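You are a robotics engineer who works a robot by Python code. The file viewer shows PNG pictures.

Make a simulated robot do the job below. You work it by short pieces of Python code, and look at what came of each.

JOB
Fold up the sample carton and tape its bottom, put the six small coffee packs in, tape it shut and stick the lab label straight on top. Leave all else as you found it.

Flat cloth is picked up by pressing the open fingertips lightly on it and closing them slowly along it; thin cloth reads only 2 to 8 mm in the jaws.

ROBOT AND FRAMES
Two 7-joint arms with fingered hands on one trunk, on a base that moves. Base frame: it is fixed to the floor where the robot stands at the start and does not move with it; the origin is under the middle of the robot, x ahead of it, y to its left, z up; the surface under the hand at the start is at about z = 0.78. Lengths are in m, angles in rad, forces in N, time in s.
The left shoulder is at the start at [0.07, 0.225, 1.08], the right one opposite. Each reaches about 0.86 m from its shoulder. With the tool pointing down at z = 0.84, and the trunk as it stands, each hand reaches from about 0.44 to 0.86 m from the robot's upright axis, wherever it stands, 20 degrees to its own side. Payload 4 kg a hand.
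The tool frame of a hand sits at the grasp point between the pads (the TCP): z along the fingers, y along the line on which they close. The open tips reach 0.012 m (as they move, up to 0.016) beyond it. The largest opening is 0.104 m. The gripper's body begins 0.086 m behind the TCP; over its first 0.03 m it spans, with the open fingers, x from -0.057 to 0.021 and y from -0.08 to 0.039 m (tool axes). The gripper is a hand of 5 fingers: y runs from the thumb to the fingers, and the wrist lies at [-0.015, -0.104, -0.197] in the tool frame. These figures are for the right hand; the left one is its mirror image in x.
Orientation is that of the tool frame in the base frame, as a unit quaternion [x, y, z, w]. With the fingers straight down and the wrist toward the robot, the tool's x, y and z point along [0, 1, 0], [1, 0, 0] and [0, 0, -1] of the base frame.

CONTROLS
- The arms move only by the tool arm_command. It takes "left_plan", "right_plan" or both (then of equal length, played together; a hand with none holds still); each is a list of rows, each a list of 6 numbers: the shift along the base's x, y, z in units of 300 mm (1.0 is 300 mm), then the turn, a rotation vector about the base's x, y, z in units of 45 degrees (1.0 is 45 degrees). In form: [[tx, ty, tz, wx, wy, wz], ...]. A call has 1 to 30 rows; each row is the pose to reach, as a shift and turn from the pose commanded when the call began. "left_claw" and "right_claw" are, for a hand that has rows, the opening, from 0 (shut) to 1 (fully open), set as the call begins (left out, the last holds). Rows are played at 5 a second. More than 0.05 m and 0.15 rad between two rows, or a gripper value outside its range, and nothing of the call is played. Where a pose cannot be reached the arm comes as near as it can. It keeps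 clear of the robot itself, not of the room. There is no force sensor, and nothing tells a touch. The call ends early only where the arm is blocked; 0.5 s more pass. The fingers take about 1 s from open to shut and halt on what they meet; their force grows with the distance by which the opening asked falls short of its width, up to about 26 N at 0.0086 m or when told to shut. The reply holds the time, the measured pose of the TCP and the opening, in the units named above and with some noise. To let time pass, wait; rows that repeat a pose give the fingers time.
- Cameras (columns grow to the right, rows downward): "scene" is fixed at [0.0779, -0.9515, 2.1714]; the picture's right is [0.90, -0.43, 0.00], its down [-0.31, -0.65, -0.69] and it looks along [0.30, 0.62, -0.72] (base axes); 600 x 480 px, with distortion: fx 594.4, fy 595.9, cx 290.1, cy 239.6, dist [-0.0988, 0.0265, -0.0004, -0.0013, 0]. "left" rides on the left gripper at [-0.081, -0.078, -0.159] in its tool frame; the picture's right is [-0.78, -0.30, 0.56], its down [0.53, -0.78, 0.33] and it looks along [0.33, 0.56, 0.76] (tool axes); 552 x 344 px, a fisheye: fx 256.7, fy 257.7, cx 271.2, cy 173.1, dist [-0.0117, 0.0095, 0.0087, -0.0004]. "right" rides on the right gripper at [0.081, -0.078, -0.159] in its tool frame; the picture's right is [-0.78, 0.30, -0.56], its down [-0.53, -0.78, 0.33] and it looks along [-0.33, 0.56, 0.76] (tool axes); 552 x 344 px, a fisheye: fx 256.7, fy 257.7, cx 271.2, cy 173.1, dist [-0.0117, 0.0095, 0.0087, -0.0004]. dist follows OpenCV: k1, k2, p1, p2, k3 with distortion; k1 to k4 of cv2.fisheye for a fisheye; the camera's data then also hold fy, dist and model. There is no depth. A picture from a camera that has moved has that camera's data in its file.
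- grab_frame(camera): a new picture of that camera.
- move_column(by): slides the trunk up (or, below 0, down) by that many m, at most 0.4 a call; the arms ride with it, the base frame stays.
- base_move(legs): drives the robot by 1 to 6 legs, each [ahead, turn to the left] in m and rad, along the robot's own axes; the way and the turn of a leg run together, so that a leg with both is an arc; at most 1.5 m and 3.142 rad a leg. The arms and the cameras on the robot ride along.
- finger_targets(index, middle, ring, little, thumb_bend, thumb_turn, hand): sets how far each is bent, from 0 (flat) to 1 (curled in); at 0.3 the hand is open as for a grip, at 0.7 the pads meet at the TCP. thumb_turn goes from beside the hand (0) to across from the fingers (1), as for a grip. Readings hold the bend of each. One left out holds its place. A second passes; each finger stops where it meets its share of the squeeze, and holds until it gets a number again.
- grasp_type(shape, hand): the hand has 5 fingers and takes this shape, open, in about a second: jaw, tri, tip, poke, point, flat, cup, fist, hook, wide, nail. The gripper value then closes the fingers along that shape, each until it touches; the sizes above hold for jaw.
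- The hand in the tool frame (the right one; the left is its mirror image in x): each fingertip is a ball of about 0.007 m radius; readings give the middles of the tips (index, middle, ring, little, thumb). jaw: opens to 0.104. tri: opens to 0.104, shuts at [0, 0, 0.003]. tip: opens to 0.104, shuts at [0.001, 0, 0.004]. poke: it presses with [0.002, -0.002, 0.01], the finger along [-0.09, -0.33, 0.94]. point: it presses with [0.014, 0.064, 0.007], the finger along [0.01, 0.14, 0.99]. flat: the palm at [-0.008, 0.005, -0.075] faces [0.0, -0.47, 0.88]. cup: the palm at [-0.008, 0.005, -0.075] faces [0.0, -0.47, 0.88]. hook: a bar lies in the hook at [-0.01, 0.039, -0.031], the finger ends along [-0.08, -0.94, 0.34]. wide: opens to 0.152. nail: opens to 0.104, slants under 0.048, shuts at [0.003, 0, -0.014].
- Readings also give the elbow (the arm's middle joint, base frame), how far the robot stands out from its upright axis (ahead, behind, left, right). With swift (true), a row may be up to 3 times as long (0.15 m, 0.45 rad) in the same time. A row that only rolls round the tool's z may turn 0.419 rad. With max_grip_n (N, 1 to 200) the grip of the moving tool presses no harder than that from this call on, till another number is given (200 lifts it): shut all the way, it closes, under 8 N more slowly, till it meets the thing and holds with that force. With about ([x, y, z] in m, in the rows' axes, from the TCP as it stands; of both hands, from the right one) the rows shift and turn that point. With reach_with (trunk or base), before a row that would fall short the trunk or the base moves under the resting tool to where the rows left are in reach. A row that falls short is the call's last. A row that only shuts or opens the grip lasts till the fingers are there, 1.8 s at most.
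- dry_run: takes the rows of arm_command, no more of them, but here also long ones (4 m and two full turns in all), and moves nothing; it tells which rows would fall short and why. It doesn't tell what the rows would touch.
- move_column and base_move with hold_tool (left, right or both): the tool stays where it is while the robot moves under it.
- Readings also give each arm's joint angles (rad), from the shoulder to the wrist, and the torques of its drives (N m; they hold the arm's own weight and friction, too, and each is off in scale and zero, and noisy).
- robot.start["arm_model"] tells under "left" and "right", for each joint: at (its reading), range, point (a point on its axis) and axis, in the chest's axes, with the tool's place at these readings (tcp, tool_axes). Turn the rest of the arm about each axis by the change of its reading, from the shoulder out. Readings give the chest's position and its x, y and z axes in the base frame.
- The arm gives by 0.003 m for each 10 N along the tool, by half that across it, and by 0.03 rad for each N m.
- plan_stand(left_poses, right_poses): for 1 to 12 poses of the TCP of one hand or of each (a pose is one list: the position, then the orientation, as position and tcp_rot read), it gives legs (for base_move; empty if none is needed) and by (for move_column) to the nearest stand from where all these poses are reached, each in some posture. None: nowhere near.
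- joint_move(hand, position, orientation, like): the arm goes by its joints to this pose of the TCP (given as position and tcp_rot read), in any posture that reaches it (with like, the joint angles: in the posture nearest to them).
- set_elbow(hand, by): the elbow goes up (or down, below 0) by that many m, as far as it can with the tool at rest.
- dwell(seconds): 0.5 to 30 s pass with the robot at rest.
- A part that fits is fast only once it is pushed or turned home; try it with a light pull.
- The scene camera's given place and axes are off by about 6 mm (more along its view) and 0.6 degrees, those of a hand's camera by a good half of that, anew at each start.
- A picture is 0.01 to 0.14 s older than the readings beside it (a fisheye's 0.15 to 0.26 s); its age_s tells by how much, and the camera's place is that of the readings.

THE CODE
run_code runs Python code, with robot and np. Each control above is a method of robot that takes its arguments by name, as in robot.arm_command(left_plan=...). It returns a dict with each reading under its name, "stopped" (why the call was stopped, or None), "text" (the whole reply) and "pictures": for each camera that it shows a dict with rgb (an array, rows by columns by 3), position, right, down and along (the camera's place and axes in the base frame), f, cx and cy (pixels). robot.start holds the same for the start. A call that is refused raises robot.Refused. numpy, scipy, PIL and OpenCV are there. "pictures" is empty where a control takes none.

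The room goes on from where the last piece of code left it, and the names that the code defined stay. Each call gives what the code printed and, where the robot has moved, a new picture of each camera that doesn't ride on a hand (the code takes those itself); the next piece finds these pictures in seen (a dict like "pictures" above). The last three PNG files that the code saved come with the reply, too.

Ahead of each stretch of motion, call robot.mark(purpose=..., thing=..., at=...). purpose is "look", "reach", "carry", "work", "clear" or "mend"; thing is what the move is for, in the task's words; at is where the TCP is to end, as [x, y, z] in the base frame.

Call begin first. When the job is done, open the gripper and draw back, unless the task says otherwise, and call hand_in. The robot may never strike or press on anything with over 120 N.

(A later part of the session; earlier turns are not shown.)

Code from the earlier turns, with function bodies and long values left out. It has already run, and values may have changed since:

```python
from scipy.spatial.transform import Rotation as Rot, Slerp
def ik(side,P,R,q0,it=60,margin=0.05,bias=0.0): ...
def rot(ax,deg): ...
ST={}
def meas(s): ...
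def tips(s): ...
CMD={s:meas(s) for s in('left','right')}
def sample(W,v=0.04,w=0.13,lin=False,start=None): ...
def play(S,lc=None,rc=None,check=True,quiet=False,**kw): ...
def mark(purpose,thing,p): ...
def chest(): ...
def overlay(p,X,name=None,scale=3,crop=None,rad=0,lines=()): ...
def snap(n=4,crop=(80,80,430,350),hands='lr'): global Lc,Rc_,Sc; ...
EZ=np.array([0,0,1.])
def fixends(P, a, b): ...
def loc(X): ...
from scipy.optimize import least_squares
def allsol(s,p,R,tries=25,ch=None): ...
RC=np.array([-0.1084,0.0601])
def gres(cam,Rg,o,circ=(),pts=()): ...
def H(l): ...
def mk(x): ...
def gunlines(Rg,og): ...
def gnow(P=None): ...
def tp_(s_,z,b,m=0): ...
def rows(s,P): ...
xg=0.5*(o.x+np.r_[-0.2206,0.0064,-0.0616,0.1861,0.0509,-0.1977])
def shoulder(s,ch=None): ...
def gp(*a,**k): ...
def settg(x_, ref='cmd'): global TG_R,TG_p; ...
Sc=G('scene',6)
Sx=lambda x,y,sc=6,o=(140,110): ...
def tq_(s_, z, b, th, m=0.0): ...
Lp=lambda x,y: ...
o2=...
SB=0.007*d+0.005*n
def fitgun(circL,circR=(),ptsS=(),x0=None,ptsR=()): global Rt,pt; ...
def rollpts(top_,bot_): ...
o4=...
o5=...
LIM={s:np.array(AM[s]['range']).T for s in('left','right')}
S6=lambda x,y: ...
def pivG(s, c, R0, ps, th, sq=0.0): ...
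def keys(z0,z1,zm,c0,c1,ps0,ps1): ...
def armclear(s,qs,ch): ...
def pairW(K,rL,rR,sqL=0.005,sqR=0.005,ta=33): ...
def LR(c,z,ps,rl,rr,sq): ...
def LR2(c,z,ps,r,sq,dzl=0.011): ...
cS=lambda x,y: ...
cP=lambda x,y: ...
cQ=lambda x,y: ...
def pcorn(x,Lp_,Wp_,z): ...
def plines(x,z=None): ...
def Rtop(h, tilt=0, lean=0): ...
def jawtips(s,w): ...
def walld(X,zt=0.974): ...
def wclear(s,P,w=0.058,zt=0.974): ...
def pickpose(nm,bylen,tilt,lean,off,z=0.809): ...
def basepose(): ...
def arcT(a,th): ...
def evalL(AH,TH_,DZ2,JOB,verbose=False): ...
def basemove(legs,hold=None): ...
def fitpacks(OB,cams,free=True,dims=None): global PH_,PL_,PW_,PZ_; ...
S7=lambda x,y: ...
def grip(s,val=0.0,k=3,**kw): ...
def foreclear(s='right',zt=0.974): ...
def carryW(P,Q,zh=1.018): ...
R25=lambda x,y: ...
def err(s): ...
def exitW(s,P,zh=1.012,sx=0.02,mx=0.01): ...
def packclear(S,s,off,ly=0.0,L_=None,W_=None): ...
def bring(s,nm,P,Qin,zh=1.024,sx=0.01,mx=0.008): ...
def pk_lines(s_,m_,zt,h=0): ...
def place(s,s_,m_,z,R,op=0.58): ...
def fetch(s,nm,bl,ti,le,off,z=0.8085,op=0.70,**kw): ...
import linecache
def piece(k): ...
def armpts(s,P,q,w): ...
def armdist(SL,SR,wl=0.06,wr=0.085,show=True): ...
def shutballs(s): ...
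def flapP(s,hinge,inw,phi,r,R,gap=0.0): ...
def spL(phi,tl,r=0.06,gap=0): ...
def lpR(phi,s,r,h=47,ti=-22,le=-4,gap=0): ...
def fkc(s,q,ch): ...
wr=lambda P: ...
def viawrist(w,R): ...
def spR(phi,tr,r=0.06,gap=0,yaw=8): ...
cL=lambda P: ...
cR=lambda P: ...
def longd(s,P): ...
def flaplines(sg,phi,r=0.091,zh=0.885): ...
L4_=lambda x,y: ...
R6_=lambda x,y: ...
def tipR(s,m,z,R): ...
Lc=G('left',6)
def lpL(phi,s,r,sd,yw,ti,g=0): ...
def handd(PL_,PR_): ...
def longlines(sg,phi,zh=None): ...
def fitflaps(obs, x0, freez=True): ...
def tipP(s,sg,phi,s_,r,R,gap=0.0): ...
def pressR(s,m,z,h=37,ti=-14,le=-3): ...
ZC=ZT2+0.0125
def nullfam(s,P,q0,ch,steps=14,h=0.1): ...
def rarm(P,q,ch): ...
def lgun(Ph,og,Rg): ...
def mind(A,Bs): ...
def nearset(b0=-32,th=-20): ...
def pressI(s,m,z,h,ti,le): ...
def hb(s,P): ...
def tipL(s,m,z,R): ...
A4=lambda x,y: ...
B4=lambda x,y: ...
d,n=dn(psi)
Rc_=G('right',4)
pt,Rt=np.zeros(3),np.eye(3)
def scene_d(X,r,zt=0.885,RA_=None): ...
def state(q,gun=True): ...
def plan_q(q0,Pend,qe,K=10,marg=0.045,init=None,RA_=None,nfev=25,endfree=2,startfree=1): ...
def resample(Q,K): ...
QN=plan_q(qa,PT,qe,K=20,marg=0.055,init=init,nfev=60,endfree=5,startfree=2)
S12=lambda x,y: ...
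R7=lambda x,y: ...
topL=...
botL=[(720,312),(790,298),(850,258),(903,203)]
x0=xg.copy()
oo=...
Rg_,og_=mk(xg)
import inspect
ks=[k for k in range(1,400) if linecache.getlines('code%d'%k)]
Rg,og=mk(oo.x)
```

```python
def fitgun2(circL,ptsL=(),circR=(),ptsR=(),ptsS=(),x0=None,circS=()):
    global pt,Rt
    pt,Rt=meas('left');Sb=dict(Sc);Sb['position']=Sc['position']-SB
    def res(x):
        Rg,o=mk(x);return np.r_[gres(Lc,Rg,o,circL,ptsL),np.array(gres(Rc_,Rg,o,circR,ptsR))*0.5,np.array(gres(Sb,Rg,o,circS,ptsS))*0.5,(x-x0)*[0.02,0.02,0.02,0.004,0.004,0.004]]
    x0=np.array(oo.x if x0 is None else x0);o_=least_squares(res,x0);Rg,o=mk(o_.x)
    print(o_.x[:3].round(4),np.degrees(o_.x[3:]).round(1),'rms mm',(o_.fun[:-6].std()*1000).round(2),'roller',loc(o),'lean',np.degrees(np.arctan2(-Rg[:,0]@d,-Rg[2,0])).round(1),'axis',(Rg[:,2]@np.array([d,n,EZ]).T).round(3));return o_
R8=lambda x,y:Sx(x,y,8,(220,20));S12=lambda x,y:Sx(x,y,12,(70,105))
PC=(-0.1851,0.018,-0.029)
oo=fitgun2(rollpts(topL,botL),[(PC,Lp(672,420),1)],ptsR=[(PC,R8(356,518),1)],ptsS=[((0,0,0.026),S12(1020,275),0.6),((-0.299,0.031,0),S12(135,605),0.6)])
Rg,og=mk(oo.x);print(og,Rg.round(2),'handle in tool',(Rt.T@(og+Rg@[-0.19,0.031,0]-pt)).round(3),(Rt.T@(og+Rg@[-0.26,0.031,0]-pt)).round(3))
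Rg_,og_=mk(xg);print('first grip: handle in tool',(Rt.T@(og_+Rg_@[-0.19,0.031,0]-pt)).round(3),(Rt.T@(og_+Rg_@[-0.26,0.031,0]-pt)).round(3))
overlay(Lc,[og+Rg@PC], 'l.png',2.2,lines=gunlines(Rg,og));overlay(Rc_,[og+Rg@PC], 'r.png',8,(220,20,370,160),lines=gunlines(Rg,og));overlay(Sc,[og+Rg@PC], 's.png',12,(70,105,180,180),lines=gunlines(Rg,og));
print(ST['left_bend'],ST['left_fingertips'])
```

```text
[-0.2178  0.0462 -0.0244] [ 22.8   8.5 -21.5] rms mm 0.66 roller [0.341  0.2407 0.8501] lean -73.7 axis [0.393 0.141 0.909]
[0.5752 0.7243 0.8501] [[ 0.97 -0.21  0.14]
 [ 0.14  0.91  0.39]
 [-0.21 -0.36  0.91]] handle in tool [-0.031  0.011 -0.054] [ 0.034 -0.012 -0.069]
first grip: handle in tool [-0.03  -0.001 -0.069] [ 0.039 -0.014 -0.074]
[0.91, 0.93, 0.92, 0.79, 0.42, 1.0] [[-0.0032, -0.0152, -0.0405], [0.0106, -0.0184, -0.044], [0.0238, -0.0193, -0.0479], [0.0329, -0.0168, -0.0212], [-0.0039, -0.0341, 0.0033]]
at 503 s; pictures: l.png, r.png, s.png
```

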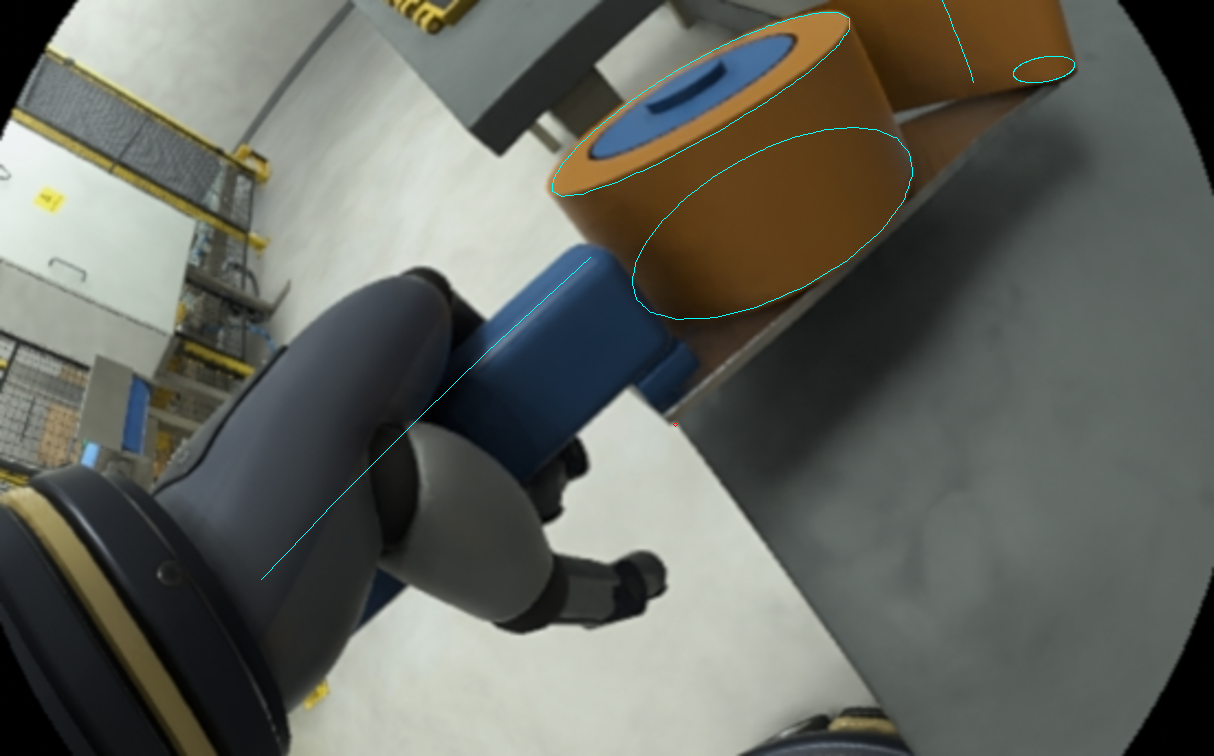

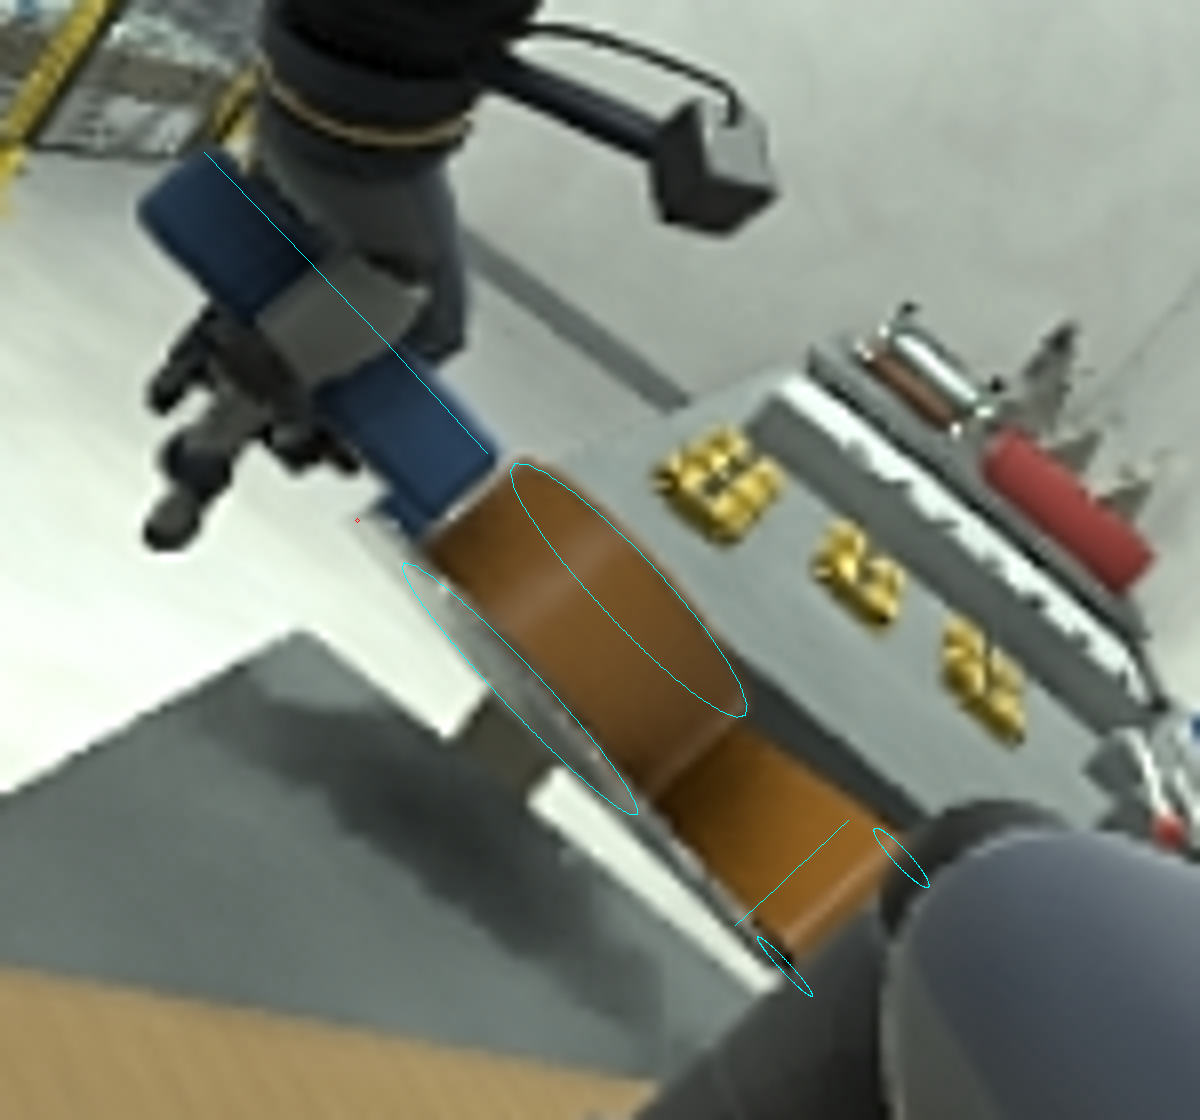

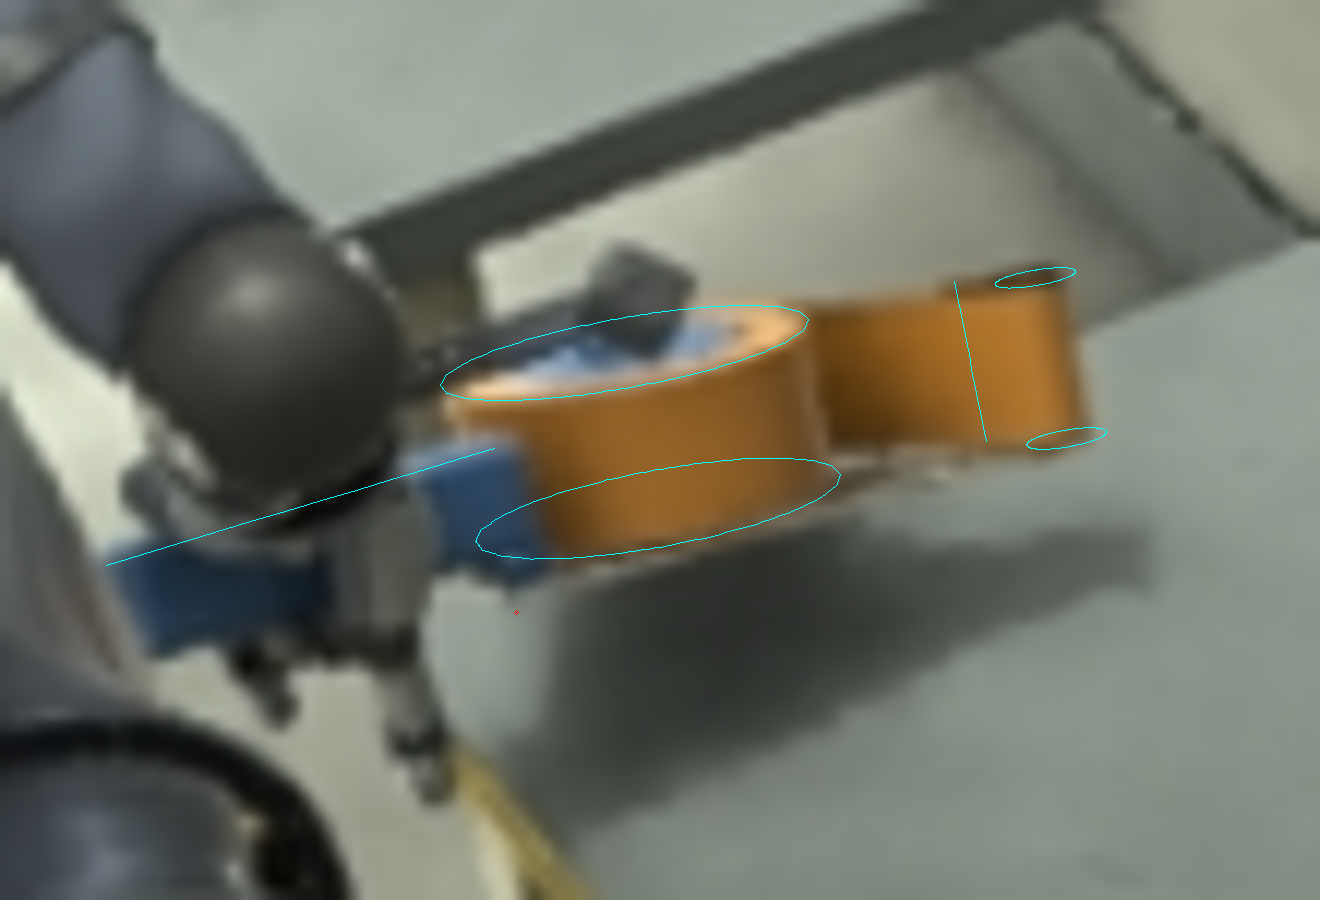

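```python
settg(oo.x);x2=oo.x.copy()
```

```text
at 503 s; pictures: none, as the robot has not moved
```

```python
chn=chest();print(chn[0]);qa=np.array(ST['left_joint angles'])
RA=rarm(meas('right'),np.array(ST['right_joint angles']),chn)[:2]
def passW():
    return [tp_(-0.165,0.925,-8),tp_(-0.162,0.84,-22),tq_(-0.146,0.836,-32,-20),tq_(-0.146,0.872,-32,-20),gp(-0.1453,0.884,-35,-6.5,0.5),gp(-0.1437,0.891,-29,-5.5,3.5),gp(-0.140,0.895,-15,-4,5.7),gp(-0.135,ZC,3,-2,7.5),gp(-0.122,ZC,15,-1.5,8.5),gp(-0.095,ZC,23,-1.5,8.5),gp(-0.06,ZC,28,-1.5,8.5),gp(0.02,ZC,30,-1.5,8.5),gp(0.105,ZC,32,-1.5,8.5),tp_(0.158,0.913,50),tp_(0.185,0.86,44),tq_(0.146,0.838,53,11),tq_(0.149,0.83,25,9),tq_(0.168,0.838,27,3),tq_(0.165,0.94,25,3)]
for nm,x_ in(('new',x2),('old',xg)):
    settg(x_);W=passW();q=QN[-1].copy();print(nm)
    for P in W:
        q,e,a,el=ik('left',chn[1].T@(P[0]-chn[0]),chn[1].T@P[1],q,it=60,bias=0.04)
        P_,X,rr,own=state(q);print(q.round(2),round(e,3),round(a,2),[round(float(v.min()),3) for v in scene_d(X,rr)],round(own,3))
settg(x2)
print(mind(RA,nearset(-32)))
```

```text
[0.0622 0.3264 1.2311]
new
[ 1.96  0.18 -1.93  2.02  0.99 -0.14 -0.93] 0.0 0.0 [0.038, 0.13, 0.47, 0.154, 0.025] 0.156
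[ 1.55  0.01 -1.81  1.92  0.88 -0.61 -1.19] 0.0 0.0 [0.016, 0.045, 0.415, 0.119, 0.037] 0.155
[ 1.52 -0.23 -1.78  1.79  0.97 -1.16 -1.42] 0.0 0.0 [-0.002, 0.079, 0.475, 0.091, 0.024] 0.137
[ 1.57 -0.23 -1.7   1.81  1.04 -1.2  -1.45] 0.0 0.0 [0.034, 0.115, 0.483, 0.091, 0.021] 0.135
[ 1.49 -0.15 -1.66  1.85  0.99 -1.08 -1.42] 0.0 0.0 [0.001, 0.104, 0.45, 0.097, 0.03] 0.141
[ 1.46 -0.03 -1.59  1.92  1.01 -0.98 -1.44] 0.0 0.0 [-0.001, 0.102, 0.412, 0.109, 0.025] 0.145
[ 1.39  0.21 -1.49  2.    1.15 -0.78 -1.56] 0.0 0.0 [-0.002, 0.101, 0.338, 0.146, 0.025] 0.152
[ 1.18  0.44 -1.28  2.01  1.54 -0.63 -1.98] 0.0 0.0 [-0.003, 0.1, 0.241, 0.178, 0.029] 0.155
[ 0.83  0.45 -0.88  1.94  1.75 -0.85 -2.29] 0.0 0.0 [-0.005, 0.098, 0.185, 0.197, 0.011] 0.148
[ 0.65  0.39 -0.59  1.83  1.84 -1.07 -2.44] 0.0 0.0 [-0.008, 0.095, 0.181, 0.189, -0.017] 0.138
[ 0.6   0.35 -0.42  1.7   1.92 -1.24 -2.53] 0.0 0.0 [-0.011, 0.092, 0.186, 0.178, -0.022] 0.128
[ 0.66  0.35 -0.27  1.46  1.99 -1.46 -2.63] 0.0 0.0 [-0.012, 0.091, 0.188, 0.19, -0.004] 0.114
[ 0.81  0.36 -0.17  1.09  2.   -1.69 -2.76] 0.0 0.0 [-0.013, 0.089, 0.2, 0.216, 0.063] 0.098
[ 1.06  0.33  0.04  0.33  2.02 -1.95 -2.94] 0.02 0.08 [0.011, 0.111, 0.153, 0.246, 0.127] 0.077
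[ 1.05  0.32  0.19  0.33  1.78 -1.95 -2.94] 0.027 0.1 [0.012, 0.079, 0.142, 0.244, 0.129] 0.078
[ 0.9   0.23  0.4   0.33  1.85 -1.95 -2.94] 0.036 0.15 [-0.013, 0.067, 0.145, 0.217, 0.09] 0.078
[ 0.81  0.21  0.12  0.83  1.8  -1.88 -2.86] 0.0 0.0 [-0.013, 0.048, 0.209, 0.199, 0.059] 0.084
[ 0.89  0.26  0.09  0.74  1.76 -1.9  -2.91] 0.004 0.02 [0.004, 0.05, 0.2, 0.216, 0.088] 0.082
[ 0.96  0.28  0.05  0.96  1.85 -1.85 -2.65] 0.0 0.0 [0.049, 0.149, 0.236, 0.228, 0.121] 0.088
old
[ 1.43  0.25 -1.58  2.09  0.48 -0.52 -0.8 ] 0.0 0.0 [0.038, 0.13, 0.333, 0.128, 0.025] 0.154
[ 1.19  0.08 -1.67  1.96  0.36 -0.72 -1.05] 0.0 0.0 [0.016, 0.045, 0.333, 0.098, 0.029] 0.149
[ 1.28 -0.13 -1.75  1.88  0.51 -1.13 -1.31] 0.0 0.0 [-0.002, 0.079, 0.408, 0.075, 0.024] 0.129
[ 1.34 -0.13 -1.68  1.91  0.59 -1.18 -1.34] 0.0 0.0 [0.034, 0.115, 0.419, 0.075, 0.021] 0.126
[ 1.26 -0.08 -1.64  1.93  0.52 -1.06 -1.28] 0.0 0.0 [0.001, 0.104, 0.391, 0.079, 0.028] 0.134
[ 1.23  0.02 -1.56  1.99  0.54 -0.95 -1.26] 0.0 0.0 [-0.001, 0.102, 0.359, 0.091, 0.023] 0.139
[ 1.18  0.22 -1.45  2.07  0.63 -0.71 -1.25] 0.0 0.0 [-0.002, 0.101, 0.294, 0.124, 0.025] 0.148
[ 1.16  0.47 -1.41  2.07  0.84 -0.32 -1.29] 0.0 0.0 [-0.003, 0.1, 0.231, 0.177, 0.029] 0.157
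[ 1.32  0.63 -1.63  2.02  0.87  0.08 -1.13] 0.0 0.0 [-0.005, 0.098, 0.237, 0.197, 0.011] 0.156
[ 1.34  0.73 -1.68  1.92  0.61  0.33 -0.8 ] 0.0 0.0 [-0.008, 0.095, 0.228, 0.217, -0.017] 0.15
[ 1.26  0.79 -1.6   1.81  0.38  0.49 -0.53] 0.0 0.0 [-0.011, 0.092, 0.207, 0.24, -0.022] 0.147
[ 1.19  0.85 -1.46  1.6   0.16  0.74 -0.27] 0.0 0.0 [-0.012, 0.091, 0.192, 0.279, -0.004] 0.14
[ 1.12  0.82 -1.3   1.28  0.01  1.03 -0.1 ] 0.0 0.0 [-0.013, 0.089, 0.182, 0.276, 0.063] 0.128
[ 1.08  0.56 -1.12  0.55  0.14  1.52  0.17] 0.0 0.0 [0.025, 0.118, 0.158, 0.259, 0.136] 0.101
[ 1.1   0.44 -1.06  0.26 -0.03  1.69  0.1 ] 0.004 0.02 [0.034, 0.067, 0.139, 0.251, 0.145] 0.089
[ 0.98  0.34 -0.88  0.19  0.05  1.7   0.26] 0.007 0.03 [-0.013, 0.077, 0.156, 0.23, 0.102] 0.087
[ 0.87  0.67 -0.96  1.07 -0.17  1.2   0.  ] 0.0 0.0 [-0.013, 0.048, 0.15, 0.248, 0.059] 0.12
[ 0.93  0.66 -0.97  0.96 -0.22  1.28 -0.  ] 0.0 0.0 [0.004, 0.047, 0.162, 0.253, 0.091] 0.115
[ 1.05  0.78 -0.97  1.21 -0.23  1.11  0.18] 0.0 0.0 [0.049, 0.149, 0.175, 0.271, 0.121] 0.127
[(0.025, 21), (0.037, 21), (0.049, 21), (0.035, 21), (0.025, 21), (0.026, 21), (0.025, 26)]
at 503 s; pictures: none, as the robot has not moved
```

```python
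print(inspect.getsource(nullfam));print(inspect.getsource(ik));print(LIM['left'])
W=passW()
for i in (0,2,7,9,11,13,14,15,16):
    print(i,'wrist',(W[i][0]+W[i][1]@[0.015,-0.104,-0.197]).round(3),'dist',np.linalg.norm(W[i][0]+W[i][1]@[0.015,-0.104,-0.197]-shoulder('left')).round(3))
    for q,el in allsol('left',*W[i],tries=14,ch=chn): print('    ',q.round(2),el.round(2))
```

```text
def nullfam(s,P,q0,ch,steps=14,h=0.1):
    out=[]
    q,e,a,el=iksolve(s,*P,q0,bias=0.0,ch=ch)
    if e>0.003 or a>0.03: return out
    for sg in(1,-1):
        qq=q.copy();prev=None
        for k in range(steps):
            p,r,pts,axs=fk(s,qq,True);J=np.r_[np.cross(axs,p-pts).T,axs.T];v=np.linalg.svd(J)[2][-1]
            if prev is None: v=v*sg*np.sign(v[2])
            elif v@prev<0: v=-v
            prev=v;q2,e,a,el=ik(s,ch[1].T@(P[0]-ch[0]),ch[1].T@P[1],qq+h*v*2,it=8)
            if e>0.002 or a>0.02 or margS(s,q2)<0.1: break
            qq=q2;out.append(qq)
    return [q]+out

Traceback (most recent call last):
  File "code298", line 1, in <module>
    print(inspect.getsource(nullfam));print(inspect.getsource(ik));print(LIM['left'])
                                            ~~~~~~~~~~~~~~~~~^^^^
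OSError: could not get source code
at 503 s; pictures: none, as the robot has not moved
```

```python
print(LIM['left'])
W=passW()
for i in (0,2,7,9,11,13,14,15,16):
    wr_=W[i][0]+W[i][1]@[0.015,-0.104,-0.197]
    print(i,'wrist',wr_.round(3),'dist',np.linalg.norm(wr_-shoulder('left')).round(3))
    for q,el in allsol('left',*W[i],tries=14,ch=chn): print('    ',q.round(2),el.round(2))
print(shoulder('left'))
```

```text
[[-1.1519 -0.4014 -2.5656  0.0349 -2.8623 -2.0071 -3.002 ]
 [ 2.9671  2.5656  2.5656  2.5133  2.8623  2.0071  3.002 ]]
0 wrist [0.413 0.274 1.231] dist 0.376
     [ 1.13  0.16 -1.17  2.02  1.18 -0.97 -1.7 ] [0.45 0.55 1.1 ]
     [ 1.38  0.23 -1.4   2.02 -1.9   0.71  1.57] [0.48 0.57 1.17]
     [ 2.08  0.13 -2.04  2.02 -0.2  -0.07  0.34] [0.44 0.54 1.38]
     [ 1.68  0.25 -1.67  2.02  1.27 -0.42 -1.39] [0.48 0.58 1.26]
2 wrist [0.313 0.152 1.155] dist 0.431
     [ 1.14 -0.2  -1.53  1.79 -2.4   1.46  1.45] [0.43 0.43 1.1 ]
     [ 1.46 -0.22 -1.74  1.79  0.94 -1.21 -1.46] [0.46 0.42 1.19]
     [ 0.77 -0.26 -1.3   1.79  0.45 -1.68 -2.01] [0.36 0.42 1.01]
7 wrist [0.468 0.34  1.188] dist 0.378
     [ 1.83  0.4  -1.99  2.01  0.24  0.09 -0.33] [0.46 0.63 1.3 ]
     [ 1.02  0.39 -1.12  2.01  1.46 -0.79 -1.99] [0.43 0.63 1.08]
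     [ 1.76  0.43 -1.91  2.01 -0.54  0.11  0.41] [0.46 0.64 1.28]
     [ 0.91  0.33 -0.98  2.01 -1.74  0.92  1.12] [0.42 0.61 1.04]
9 wrist [0.551 0.442 1.14 ] dist 0.422
     [ 1.1   0.69 -1.25  1.83 -0.65  0.64  0.32] [0.41 0.72 1.12]
     [ 0.64  0.37 -0.57  1.83  1.83 -1.09 -2.44] [0.36 0.64 0.99]
     [ 0.72  0.48 -0.72  1.83 -1.19  0.96  0.65] [0.37 0.67 1.02]
     [ 1.44  0.72 -1.69  1.83 -0.07  0.54 -0.15] [0.43 0.72 1.2 ]
11 wrist [0.642 0.553 1.116] dist 0.504
     [ 1.35  0.81 -1.6   1.46 -0.03  1.01 -0.16] [0.41 0.75 1.18]
     [ 0.79  0.59 -0.64  1.46 -0.82  1.23  0.35] [0.38 0.7  1.05]
     [ 1.8   0.67 -2.33  1.46 -2.55 -1.12  2.56] [0.43 0.71 1.28]
     [ 0.64  0.25 -0.13  1.46  1.87 -1.57 -2.59] [0.36 0.6  0.99]
13 wrist [0.766 0.704 1.028] dist 0.666
14 wrist [0.775 0.715 1.005] dist 0.684
15 wrist [0.753 0.689 0.914] dist 0.695
16 wrist [0.712 0.638 1.034] dist 0.602
     [ 0.99  0.58 -0.96  0.83 -0.38  1.55 -0.  ] [0.41 0.69 1.09]
     [ 0.81  0.22  0.1   0.83  1.82 -1.87 -2.86] [0.4  0.6  1.02]
     [ 1.49  0.56 -2.27  0.83 -2.5  -1.61  2.7 ] [0.45 0.68 1.19]
[0.1517 0.5442 1.2311]
at 503 s; pictures: none, as the robot has not moved
```

```python
PT=tp_(-0.165,0.925,-8);qe=np.array([1.75,0.25,-1.8,2.02,0.9,-0.3,-0.9])
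QN2=plan_q(qa,PT,qe,K=20,marg=0.055,init=QN[1:],nfev=40,endfree=5,startfree=2)
```

```text
cost 0.61 turn 249.0 t 12
[ 1.   1.5 -2.   2.4  0.5 -1.6  2.7] tcp [0.35 0.72 0.83] roller [0.57 0.72 0.85] [0.216 0.031 0.042 0.159 0.319 0.095]
[ 1.1  1.4 -2.   2.3  0.4 -1.6  2.5] tcp [0.4  0.72 0.82] roller [0.62 0.68 0.85] [0.18  0.031 0.068 0.177 0.288 0.092]
[ 1.1  1.4 -2.   2.3  0.3 -1.5  2.3] tcp [0.44 0.71 0.84] roller [0.64 0.63 0.87] [0.151 0.05  0.09  0.188 0.267 0.091]
[ 1.2  1.4 -1.9  2.3  0.3 -1.5  2.2] tcp [0.47 0.7  0.86] roller [0.65 0.58 0.89] [0.118 0.073 0.1   0.198 0.252 0.092]
[ 1.3  1.4 -1.9  2.3  0.2 -1.4  2. ] tcp [0.51 0.68 0.88] roller [0.66 0.53 0.91] [0.091 0.097 0.117 0.208 0.23  0.094]
[ 1.3  1.4 -1.9  2.3  0.2 -1.3  1.8] tcp [0.54 0.67 0.91] roller [0.66 0.49 0.93] [0.067 0.121 0.135 0.218 0.187 0.098]
[ 1.4  1.4 -1.9  2.3  0.2 -1.2  1.6] tcp [0.57 0.65 0.94] roller [0.65 0.45 0.96] [0.055 0.143 0.161 0.227 0.149 0.103]
[ 1.4  1.4 -1.8  2.3  0.2 -1.1  1.4] tcp [0.59 0.63 0.97] roller [0.63 0.41 0.97] [0.055 0.158 0.187 0.231 0.11  0.11 ]
[ 1.5  1.4 -1.8  2.3  0.2 -1.   1.2] tcp [0.61 0.61 1.  ] roller [0.6  0.39 0.97] [0.059 0.162 0.215 0.235 0.077 0.118]
[ 1.5  1.4 -1.8  2.3  0.2 -0.8  1. ] tcp [0.62 0.59 1.02] roller [0.57 0.38 0.98] [0.062 0.165 0.244 0.229 0.056 0.127]
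[ 1.6  1.4 -1.8  2.3  0.2 -0.7  0.8] tcp [0.63 0.57 1.05] roller [0.55 0.37 0.98] [0.067 0.17  0.25  0.228 0.055 0.136]
[ 1.6  1.4 -1.8  2.3  0.3 -0.5  0.6] tcp [0.62 0.53 1.07] roller [0.51 0.37 0.98] [0.069 0.172 0.255 0.219 0.055 0.143]
[ 1.6  1.4 -1.8  2.3  0.4 -0.4  0.5] tcp [0.61 0.49 1.08] roller [0.47 0.36 0.98] [0.071 0.174 0.258 0.21  0.055 0.149]
[ 1.7  1.3 -1.8  2.3  0.4 -0.3  0.3] tcp [0.59 0.45 1.1 ] roller [0.44 0.34 0.98] [0.073 0.176 0.263 0.188 0.055 0.152]
[ 1.7  1.2 -1.8  2.3  0.5 -0.2  0.1] tcp [0.58 0.39 1.12] roller [0.42 0.32 0.98] [0.074 0.177 0.271 0.164 0.055 0.153]
[ 1.7  1.1 -1.8  2.3  0.6 -0.2 -0.1] tcp [0.56 0.34 1.12] roller [0.4  0.31 0.97] [0.063 0.166 0.28  0.148 0.055 0.154]
[ 1.8  0.9 -1.8  2.3  0.7 -0.2 -0.2] tcp [0.54 0.28 1.13] roller [0.4  0.29 0.96] [0.051 0.154 0.299 0.149 0.051 0.155]
[ 1.8  0.7 -1.8  2.2  0.7 -0.2 -0.4] tcp [0.52 0.23 1.13] roller [0.41 0.27 0.94] [0.041 0.144 0.327 0.156 0.045 0.155]
[ 1.8  0.6 -1.9  2.2  0.8 -0.2 -0.6] tcp [0.49 0.18 1.13] roller [0.42 0.24 0.93] [0.033 0.136 0.366 0.169 0.045 0.156]
[ 1.9  0.4 -1.9  2.1  0.9 -0.2 -0.8] tcp [0.46 0.13 1.13] roller [0.43 0.21 0.93] [0.03  0.131 0.415 0.167 0.04  0.156]
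[ 2.   0.2 -1.9  2.   1.  -0.1 -0.9] tcp [0.43 0.08 1.12] roller [0.44 0.18 0.92] [0.038 0.13  0.47  0.153 0.025 0.156]
at 503 s; pictures: none, as the robot has not moved
```

```python
PP=[fkc('left',q,chn) for q in QN2];PP=fixends(PP,CMD['left'],PT)
W=passW()
seq=[PP[i] for i in (2,4,6,8,10,12,14,16,18)]+W
print(len(seq));print(robot.dry_run(left_plan=rows('left',seq))['text'])
print(ST.keys());print({k:ST[k] for k in ST if 'stand' in k or 'ahead' in k or 'out' in k or 'column' in k or 'base' in k})
def quatB(R): return Rot.from_matrix(rot(EZ,11.5)@R).as_quat().tolist()
```

```text
28
left hand would fall short: row 23, 24, 25, 26 (row 23: joint 7 at its end (1 is at the shoulder); short by 0.022 m and 0.087 rad; another posture of the arm reaches the last pose; with reach_with the robot looks for a place from which the rows are in reach)
left fingertips at the last pose, as now bent (base frame): [[0.598, 0.6, 1.148], [0.6, 0.605, 1.162], [0.601, 0.609, 1.175], [0.615, 0.586, 1.184], [0.64, 0.576, 1.145]]
dict_keys(['stopped', 'text', 'time', 'left_position', 'left_tcp_rot', 'left_grip_width', 'left_shape', 'left_bend', 'left_fingertips', 'left_joint angles', 'left_joint torques', 'left_elbow', 'right_position', 'right_tcp_rot', 'right_grip_width', 'right_shape', 'right_bend', 'right_fingertips', 'right_joint angles', 'right_joint torques', 'right_elbow', 'trunk travel left (down, up)', 'robot x, y, heading', 'stands out', 'chest position', 'chest axes', "left joints allow a turn about the tool's z of", "right joints allow a turn about the tool's z of", 'stopped in row 7 (right hand)'])
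{'stands out': [0.591, 0.27, 0.621, 0.455], "left joints allow a turn about the tool's z of": [6.283, -0.349], "right joints allow a turn about the tool's z of": [3.84, -1.92]}
at 503 s; pictures: scene
```

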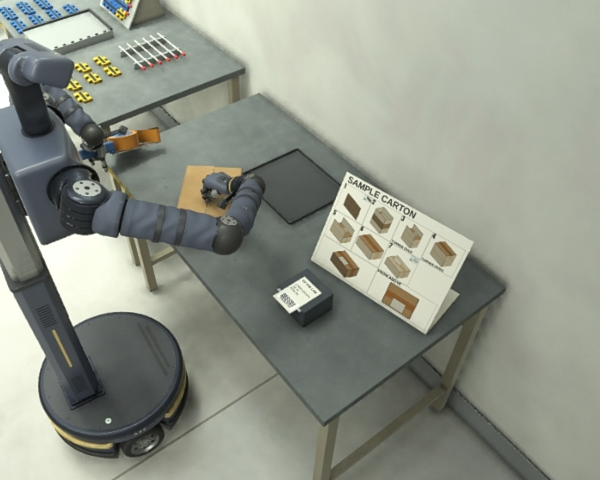

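```python
S=sample({'left':PP[1:17]},0.04,0.125);print(len(S['left']))
mark('carry','tape gun, to the near end of the carton',PT[0])
play(S)
print(ST['left_bend'],ST['left_fingertips'],loc(tips('right'))[:3])
snap(n=6,crop=(100,70,300,260))
o,Rg=gnow();print(loc(o))
overlay(Lc,[o+Rg@PC], 'l.png',2.2,lines=gunlines(Rg,o));overlay(Rc_,[o+Rg@PC], 'r.png',2.2,lines=gunlines(Rg,o));overlay(Sc,[], 's.png',7,(110,70,290,250),lines=gunlines(Rg,o));
```

```text
28
left p [0.5332 0.2824 1.1312] err mm [-5.1 -2.6  1.6] rot [-0.1  0.1  0.7] w 0.034 q [ 1.83  0.88 -1.94  2.28  0.3  -0.19  0.14] elb [0.39 0.77 1.28]
[0.92, 0.93, 0.92, 0.79, 0.43, 1.0] [[-0.0039, -0.015, -0.0436], [0.0102, -0.0187, -0.0452], [0.0238, -0.0193, -0.0479], [0.0329, -0.0168, -0.0212], [-0.0006, -0.0299, 0.0043]] [[-0.0509 -0.0001  0.8944]
 [-0.0406 -0.0114  0.8936]
 [-0.0212 -0.0119  0.8935]]
[-0.1102  0.0981  0.958 ]
at 509 s; pictures: scene, l.png, r.png, s.png
```

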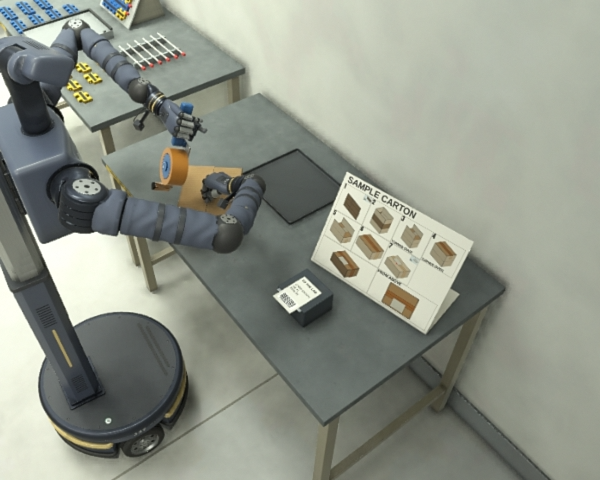

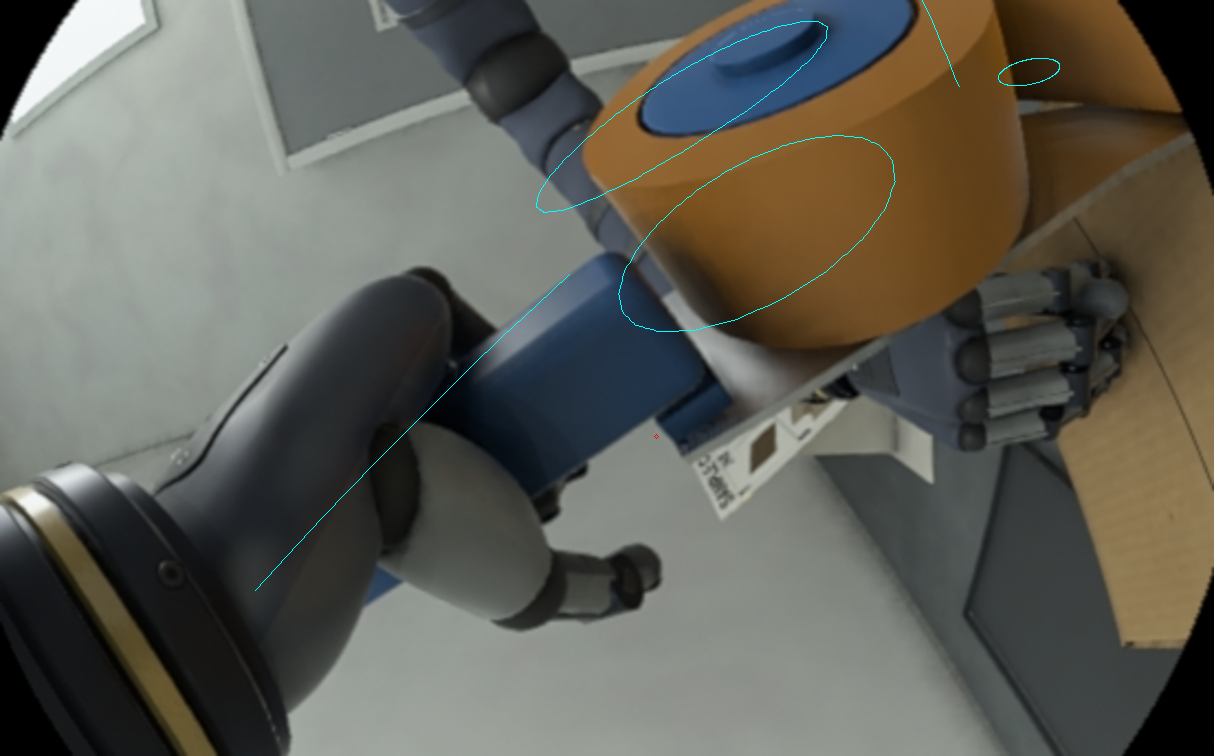

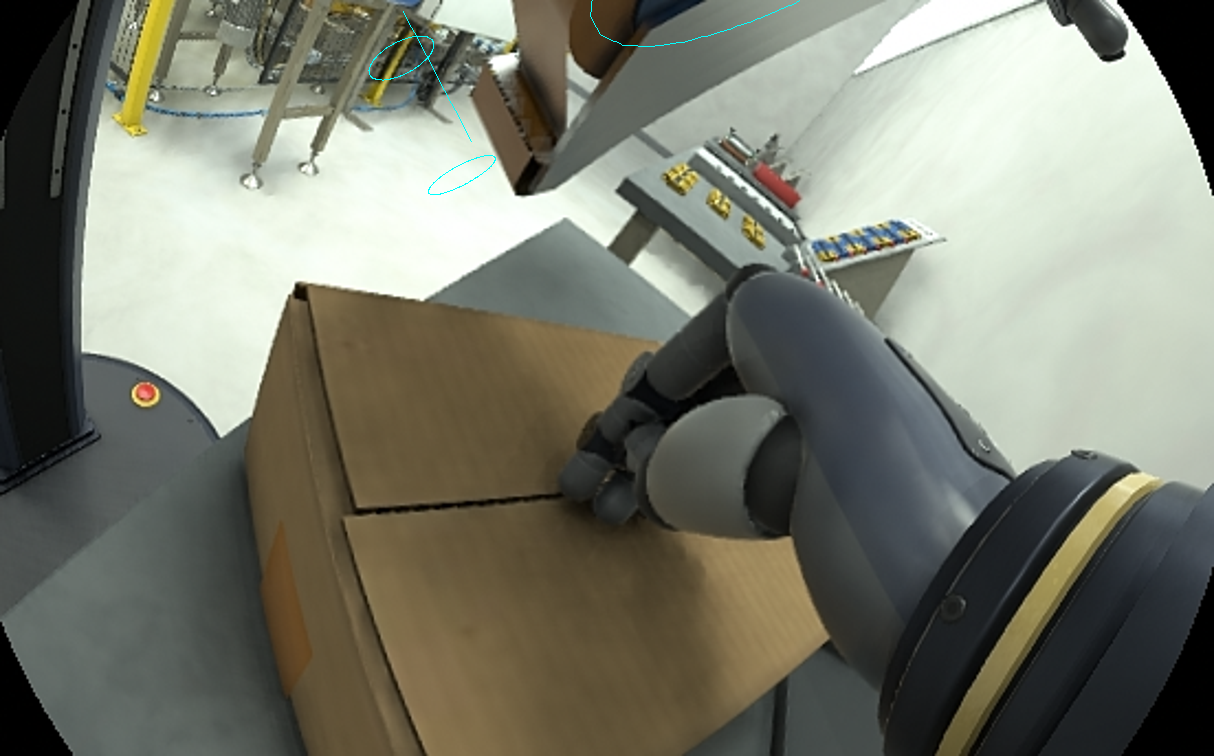

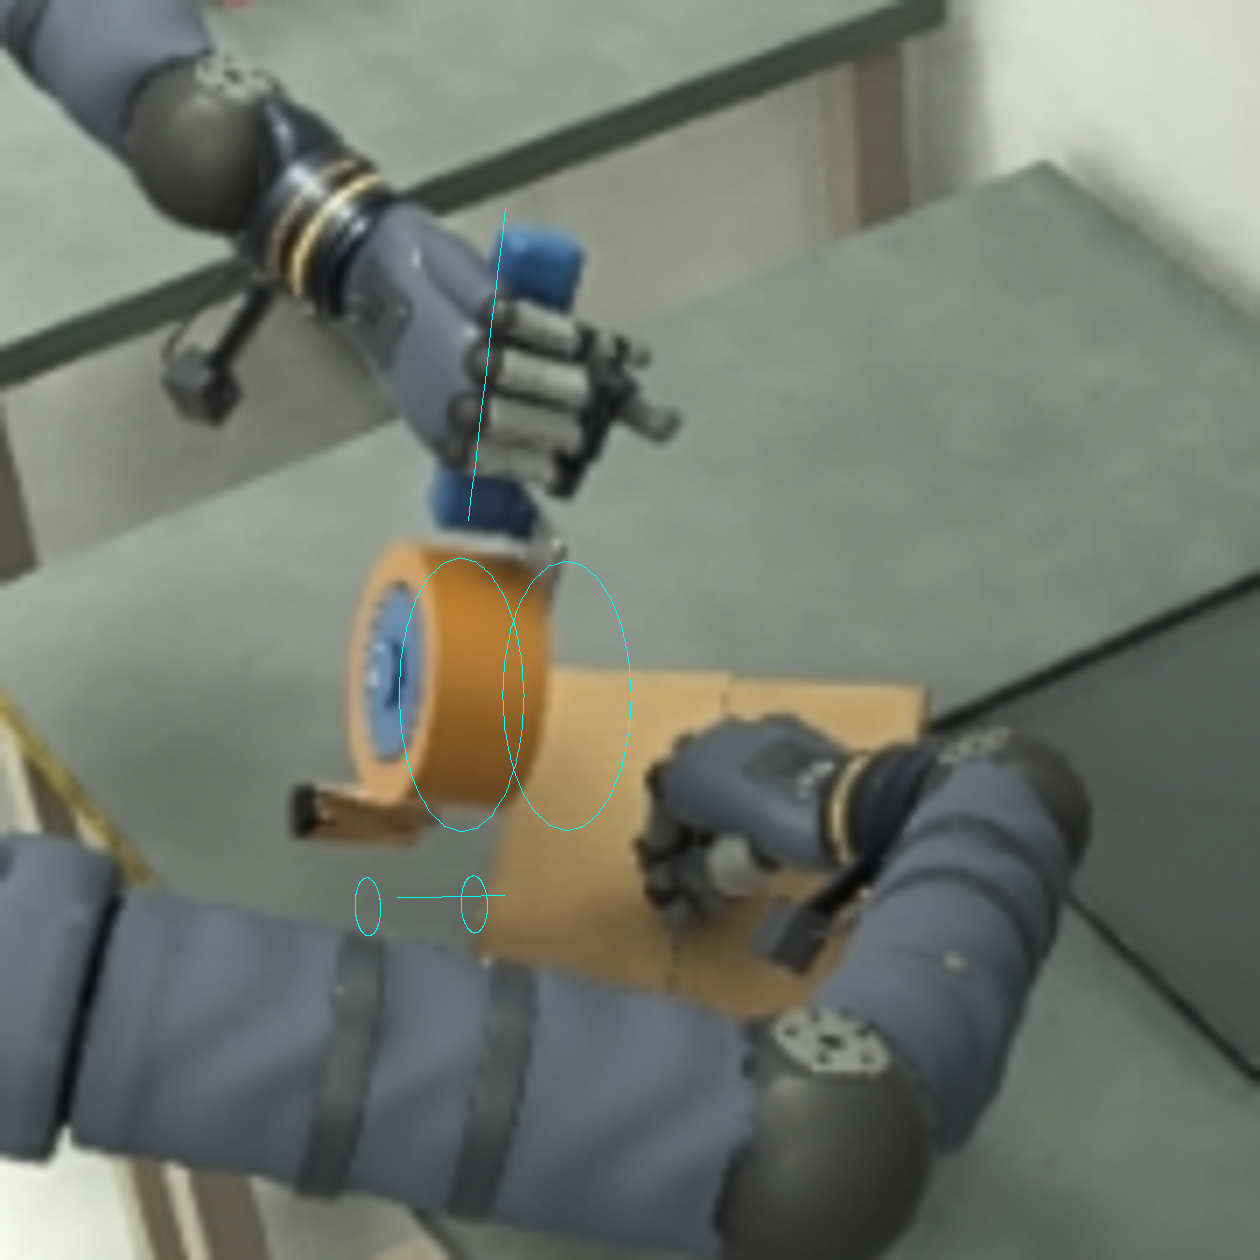

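```python
S7=lambda x,y:Sx(x,y,7,(110,70))
oo=fitgun2(rollpts([(584,157),(612,183),(680,186),(780,165),(880,117),(950,62),(986,10),(610,106),(670,52),(735,8)],[(745,338),(820,347),(900,328),(970,285),(1018,230)]),[(PC,Lp(688,455),1)],ptsS=[((0,0,0.026),S7(303,812),0.6),((-0.299,0.031,0),S7(543,248),0.6)],x0=xg)
Rg,og=mk(oo.x);print(og,Rg.round(2),'handle in tool',(Rt.T@(og+Rg@[-0.19,0.031,0]-pt)).round(3),(Rt.T@(og+Rg@[-0.26,0.031,0]-pt)).round(3))
print('old',xg[:3],np.degrees(xg[3:]).round(1),'o2',o2.x[:3],np.degrees(o2.x[3:]).round(1),'o4',o4.x[:3],np.degrees(o4.x[3:]).round(1),'o5',o5.x[:3],np.degrees(o5.x[3:]).round(1))
overlay(Lc,[og+Rg@PC], 'l.png',2.2,lines=gunlines(Rg,og));overlay(Rc_,[og+Rg@PC], 'r.png',8,(190,0,340,110),lines=gunlines(Rg,og));overlay(Sc,[], 's.png',7,(110,70,290,250),lines=gunlines(Rg,og));
```

```text
[-0.2319 -0.0311 -0.0859] [ 3.   2.4 -8.5] rms mm 5.29 roller [-0.0438  0.1705  0.9572] lean 19.2 axis [-0.143  0.904  0.403]
[0.3855 0.3823 0.9572] [[-0.46 -0.4  -0.79]
 [-0.02 -0.89  0.46]
 [-0.89  0.23  0.4 ]] handle in tool [-0.039 -0.028 -0.093] [ 0.03  -0.038 -0.096]
old [-0.2221  0.0045 -0.063 ] [ 10.6   2.6 -11. ] o2 [-0.2235  0.022  -0.064 ] [  8.3   2.  -16.5] o4 [-0.219   0.0113 -0.0757] [ 20.5   0.1 -10.5] o5 [-0.22   -0.0051 -0.0844] [22.  -1.  -6.5]
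at 509 s; pictures: l.png, r.png, s.png
```

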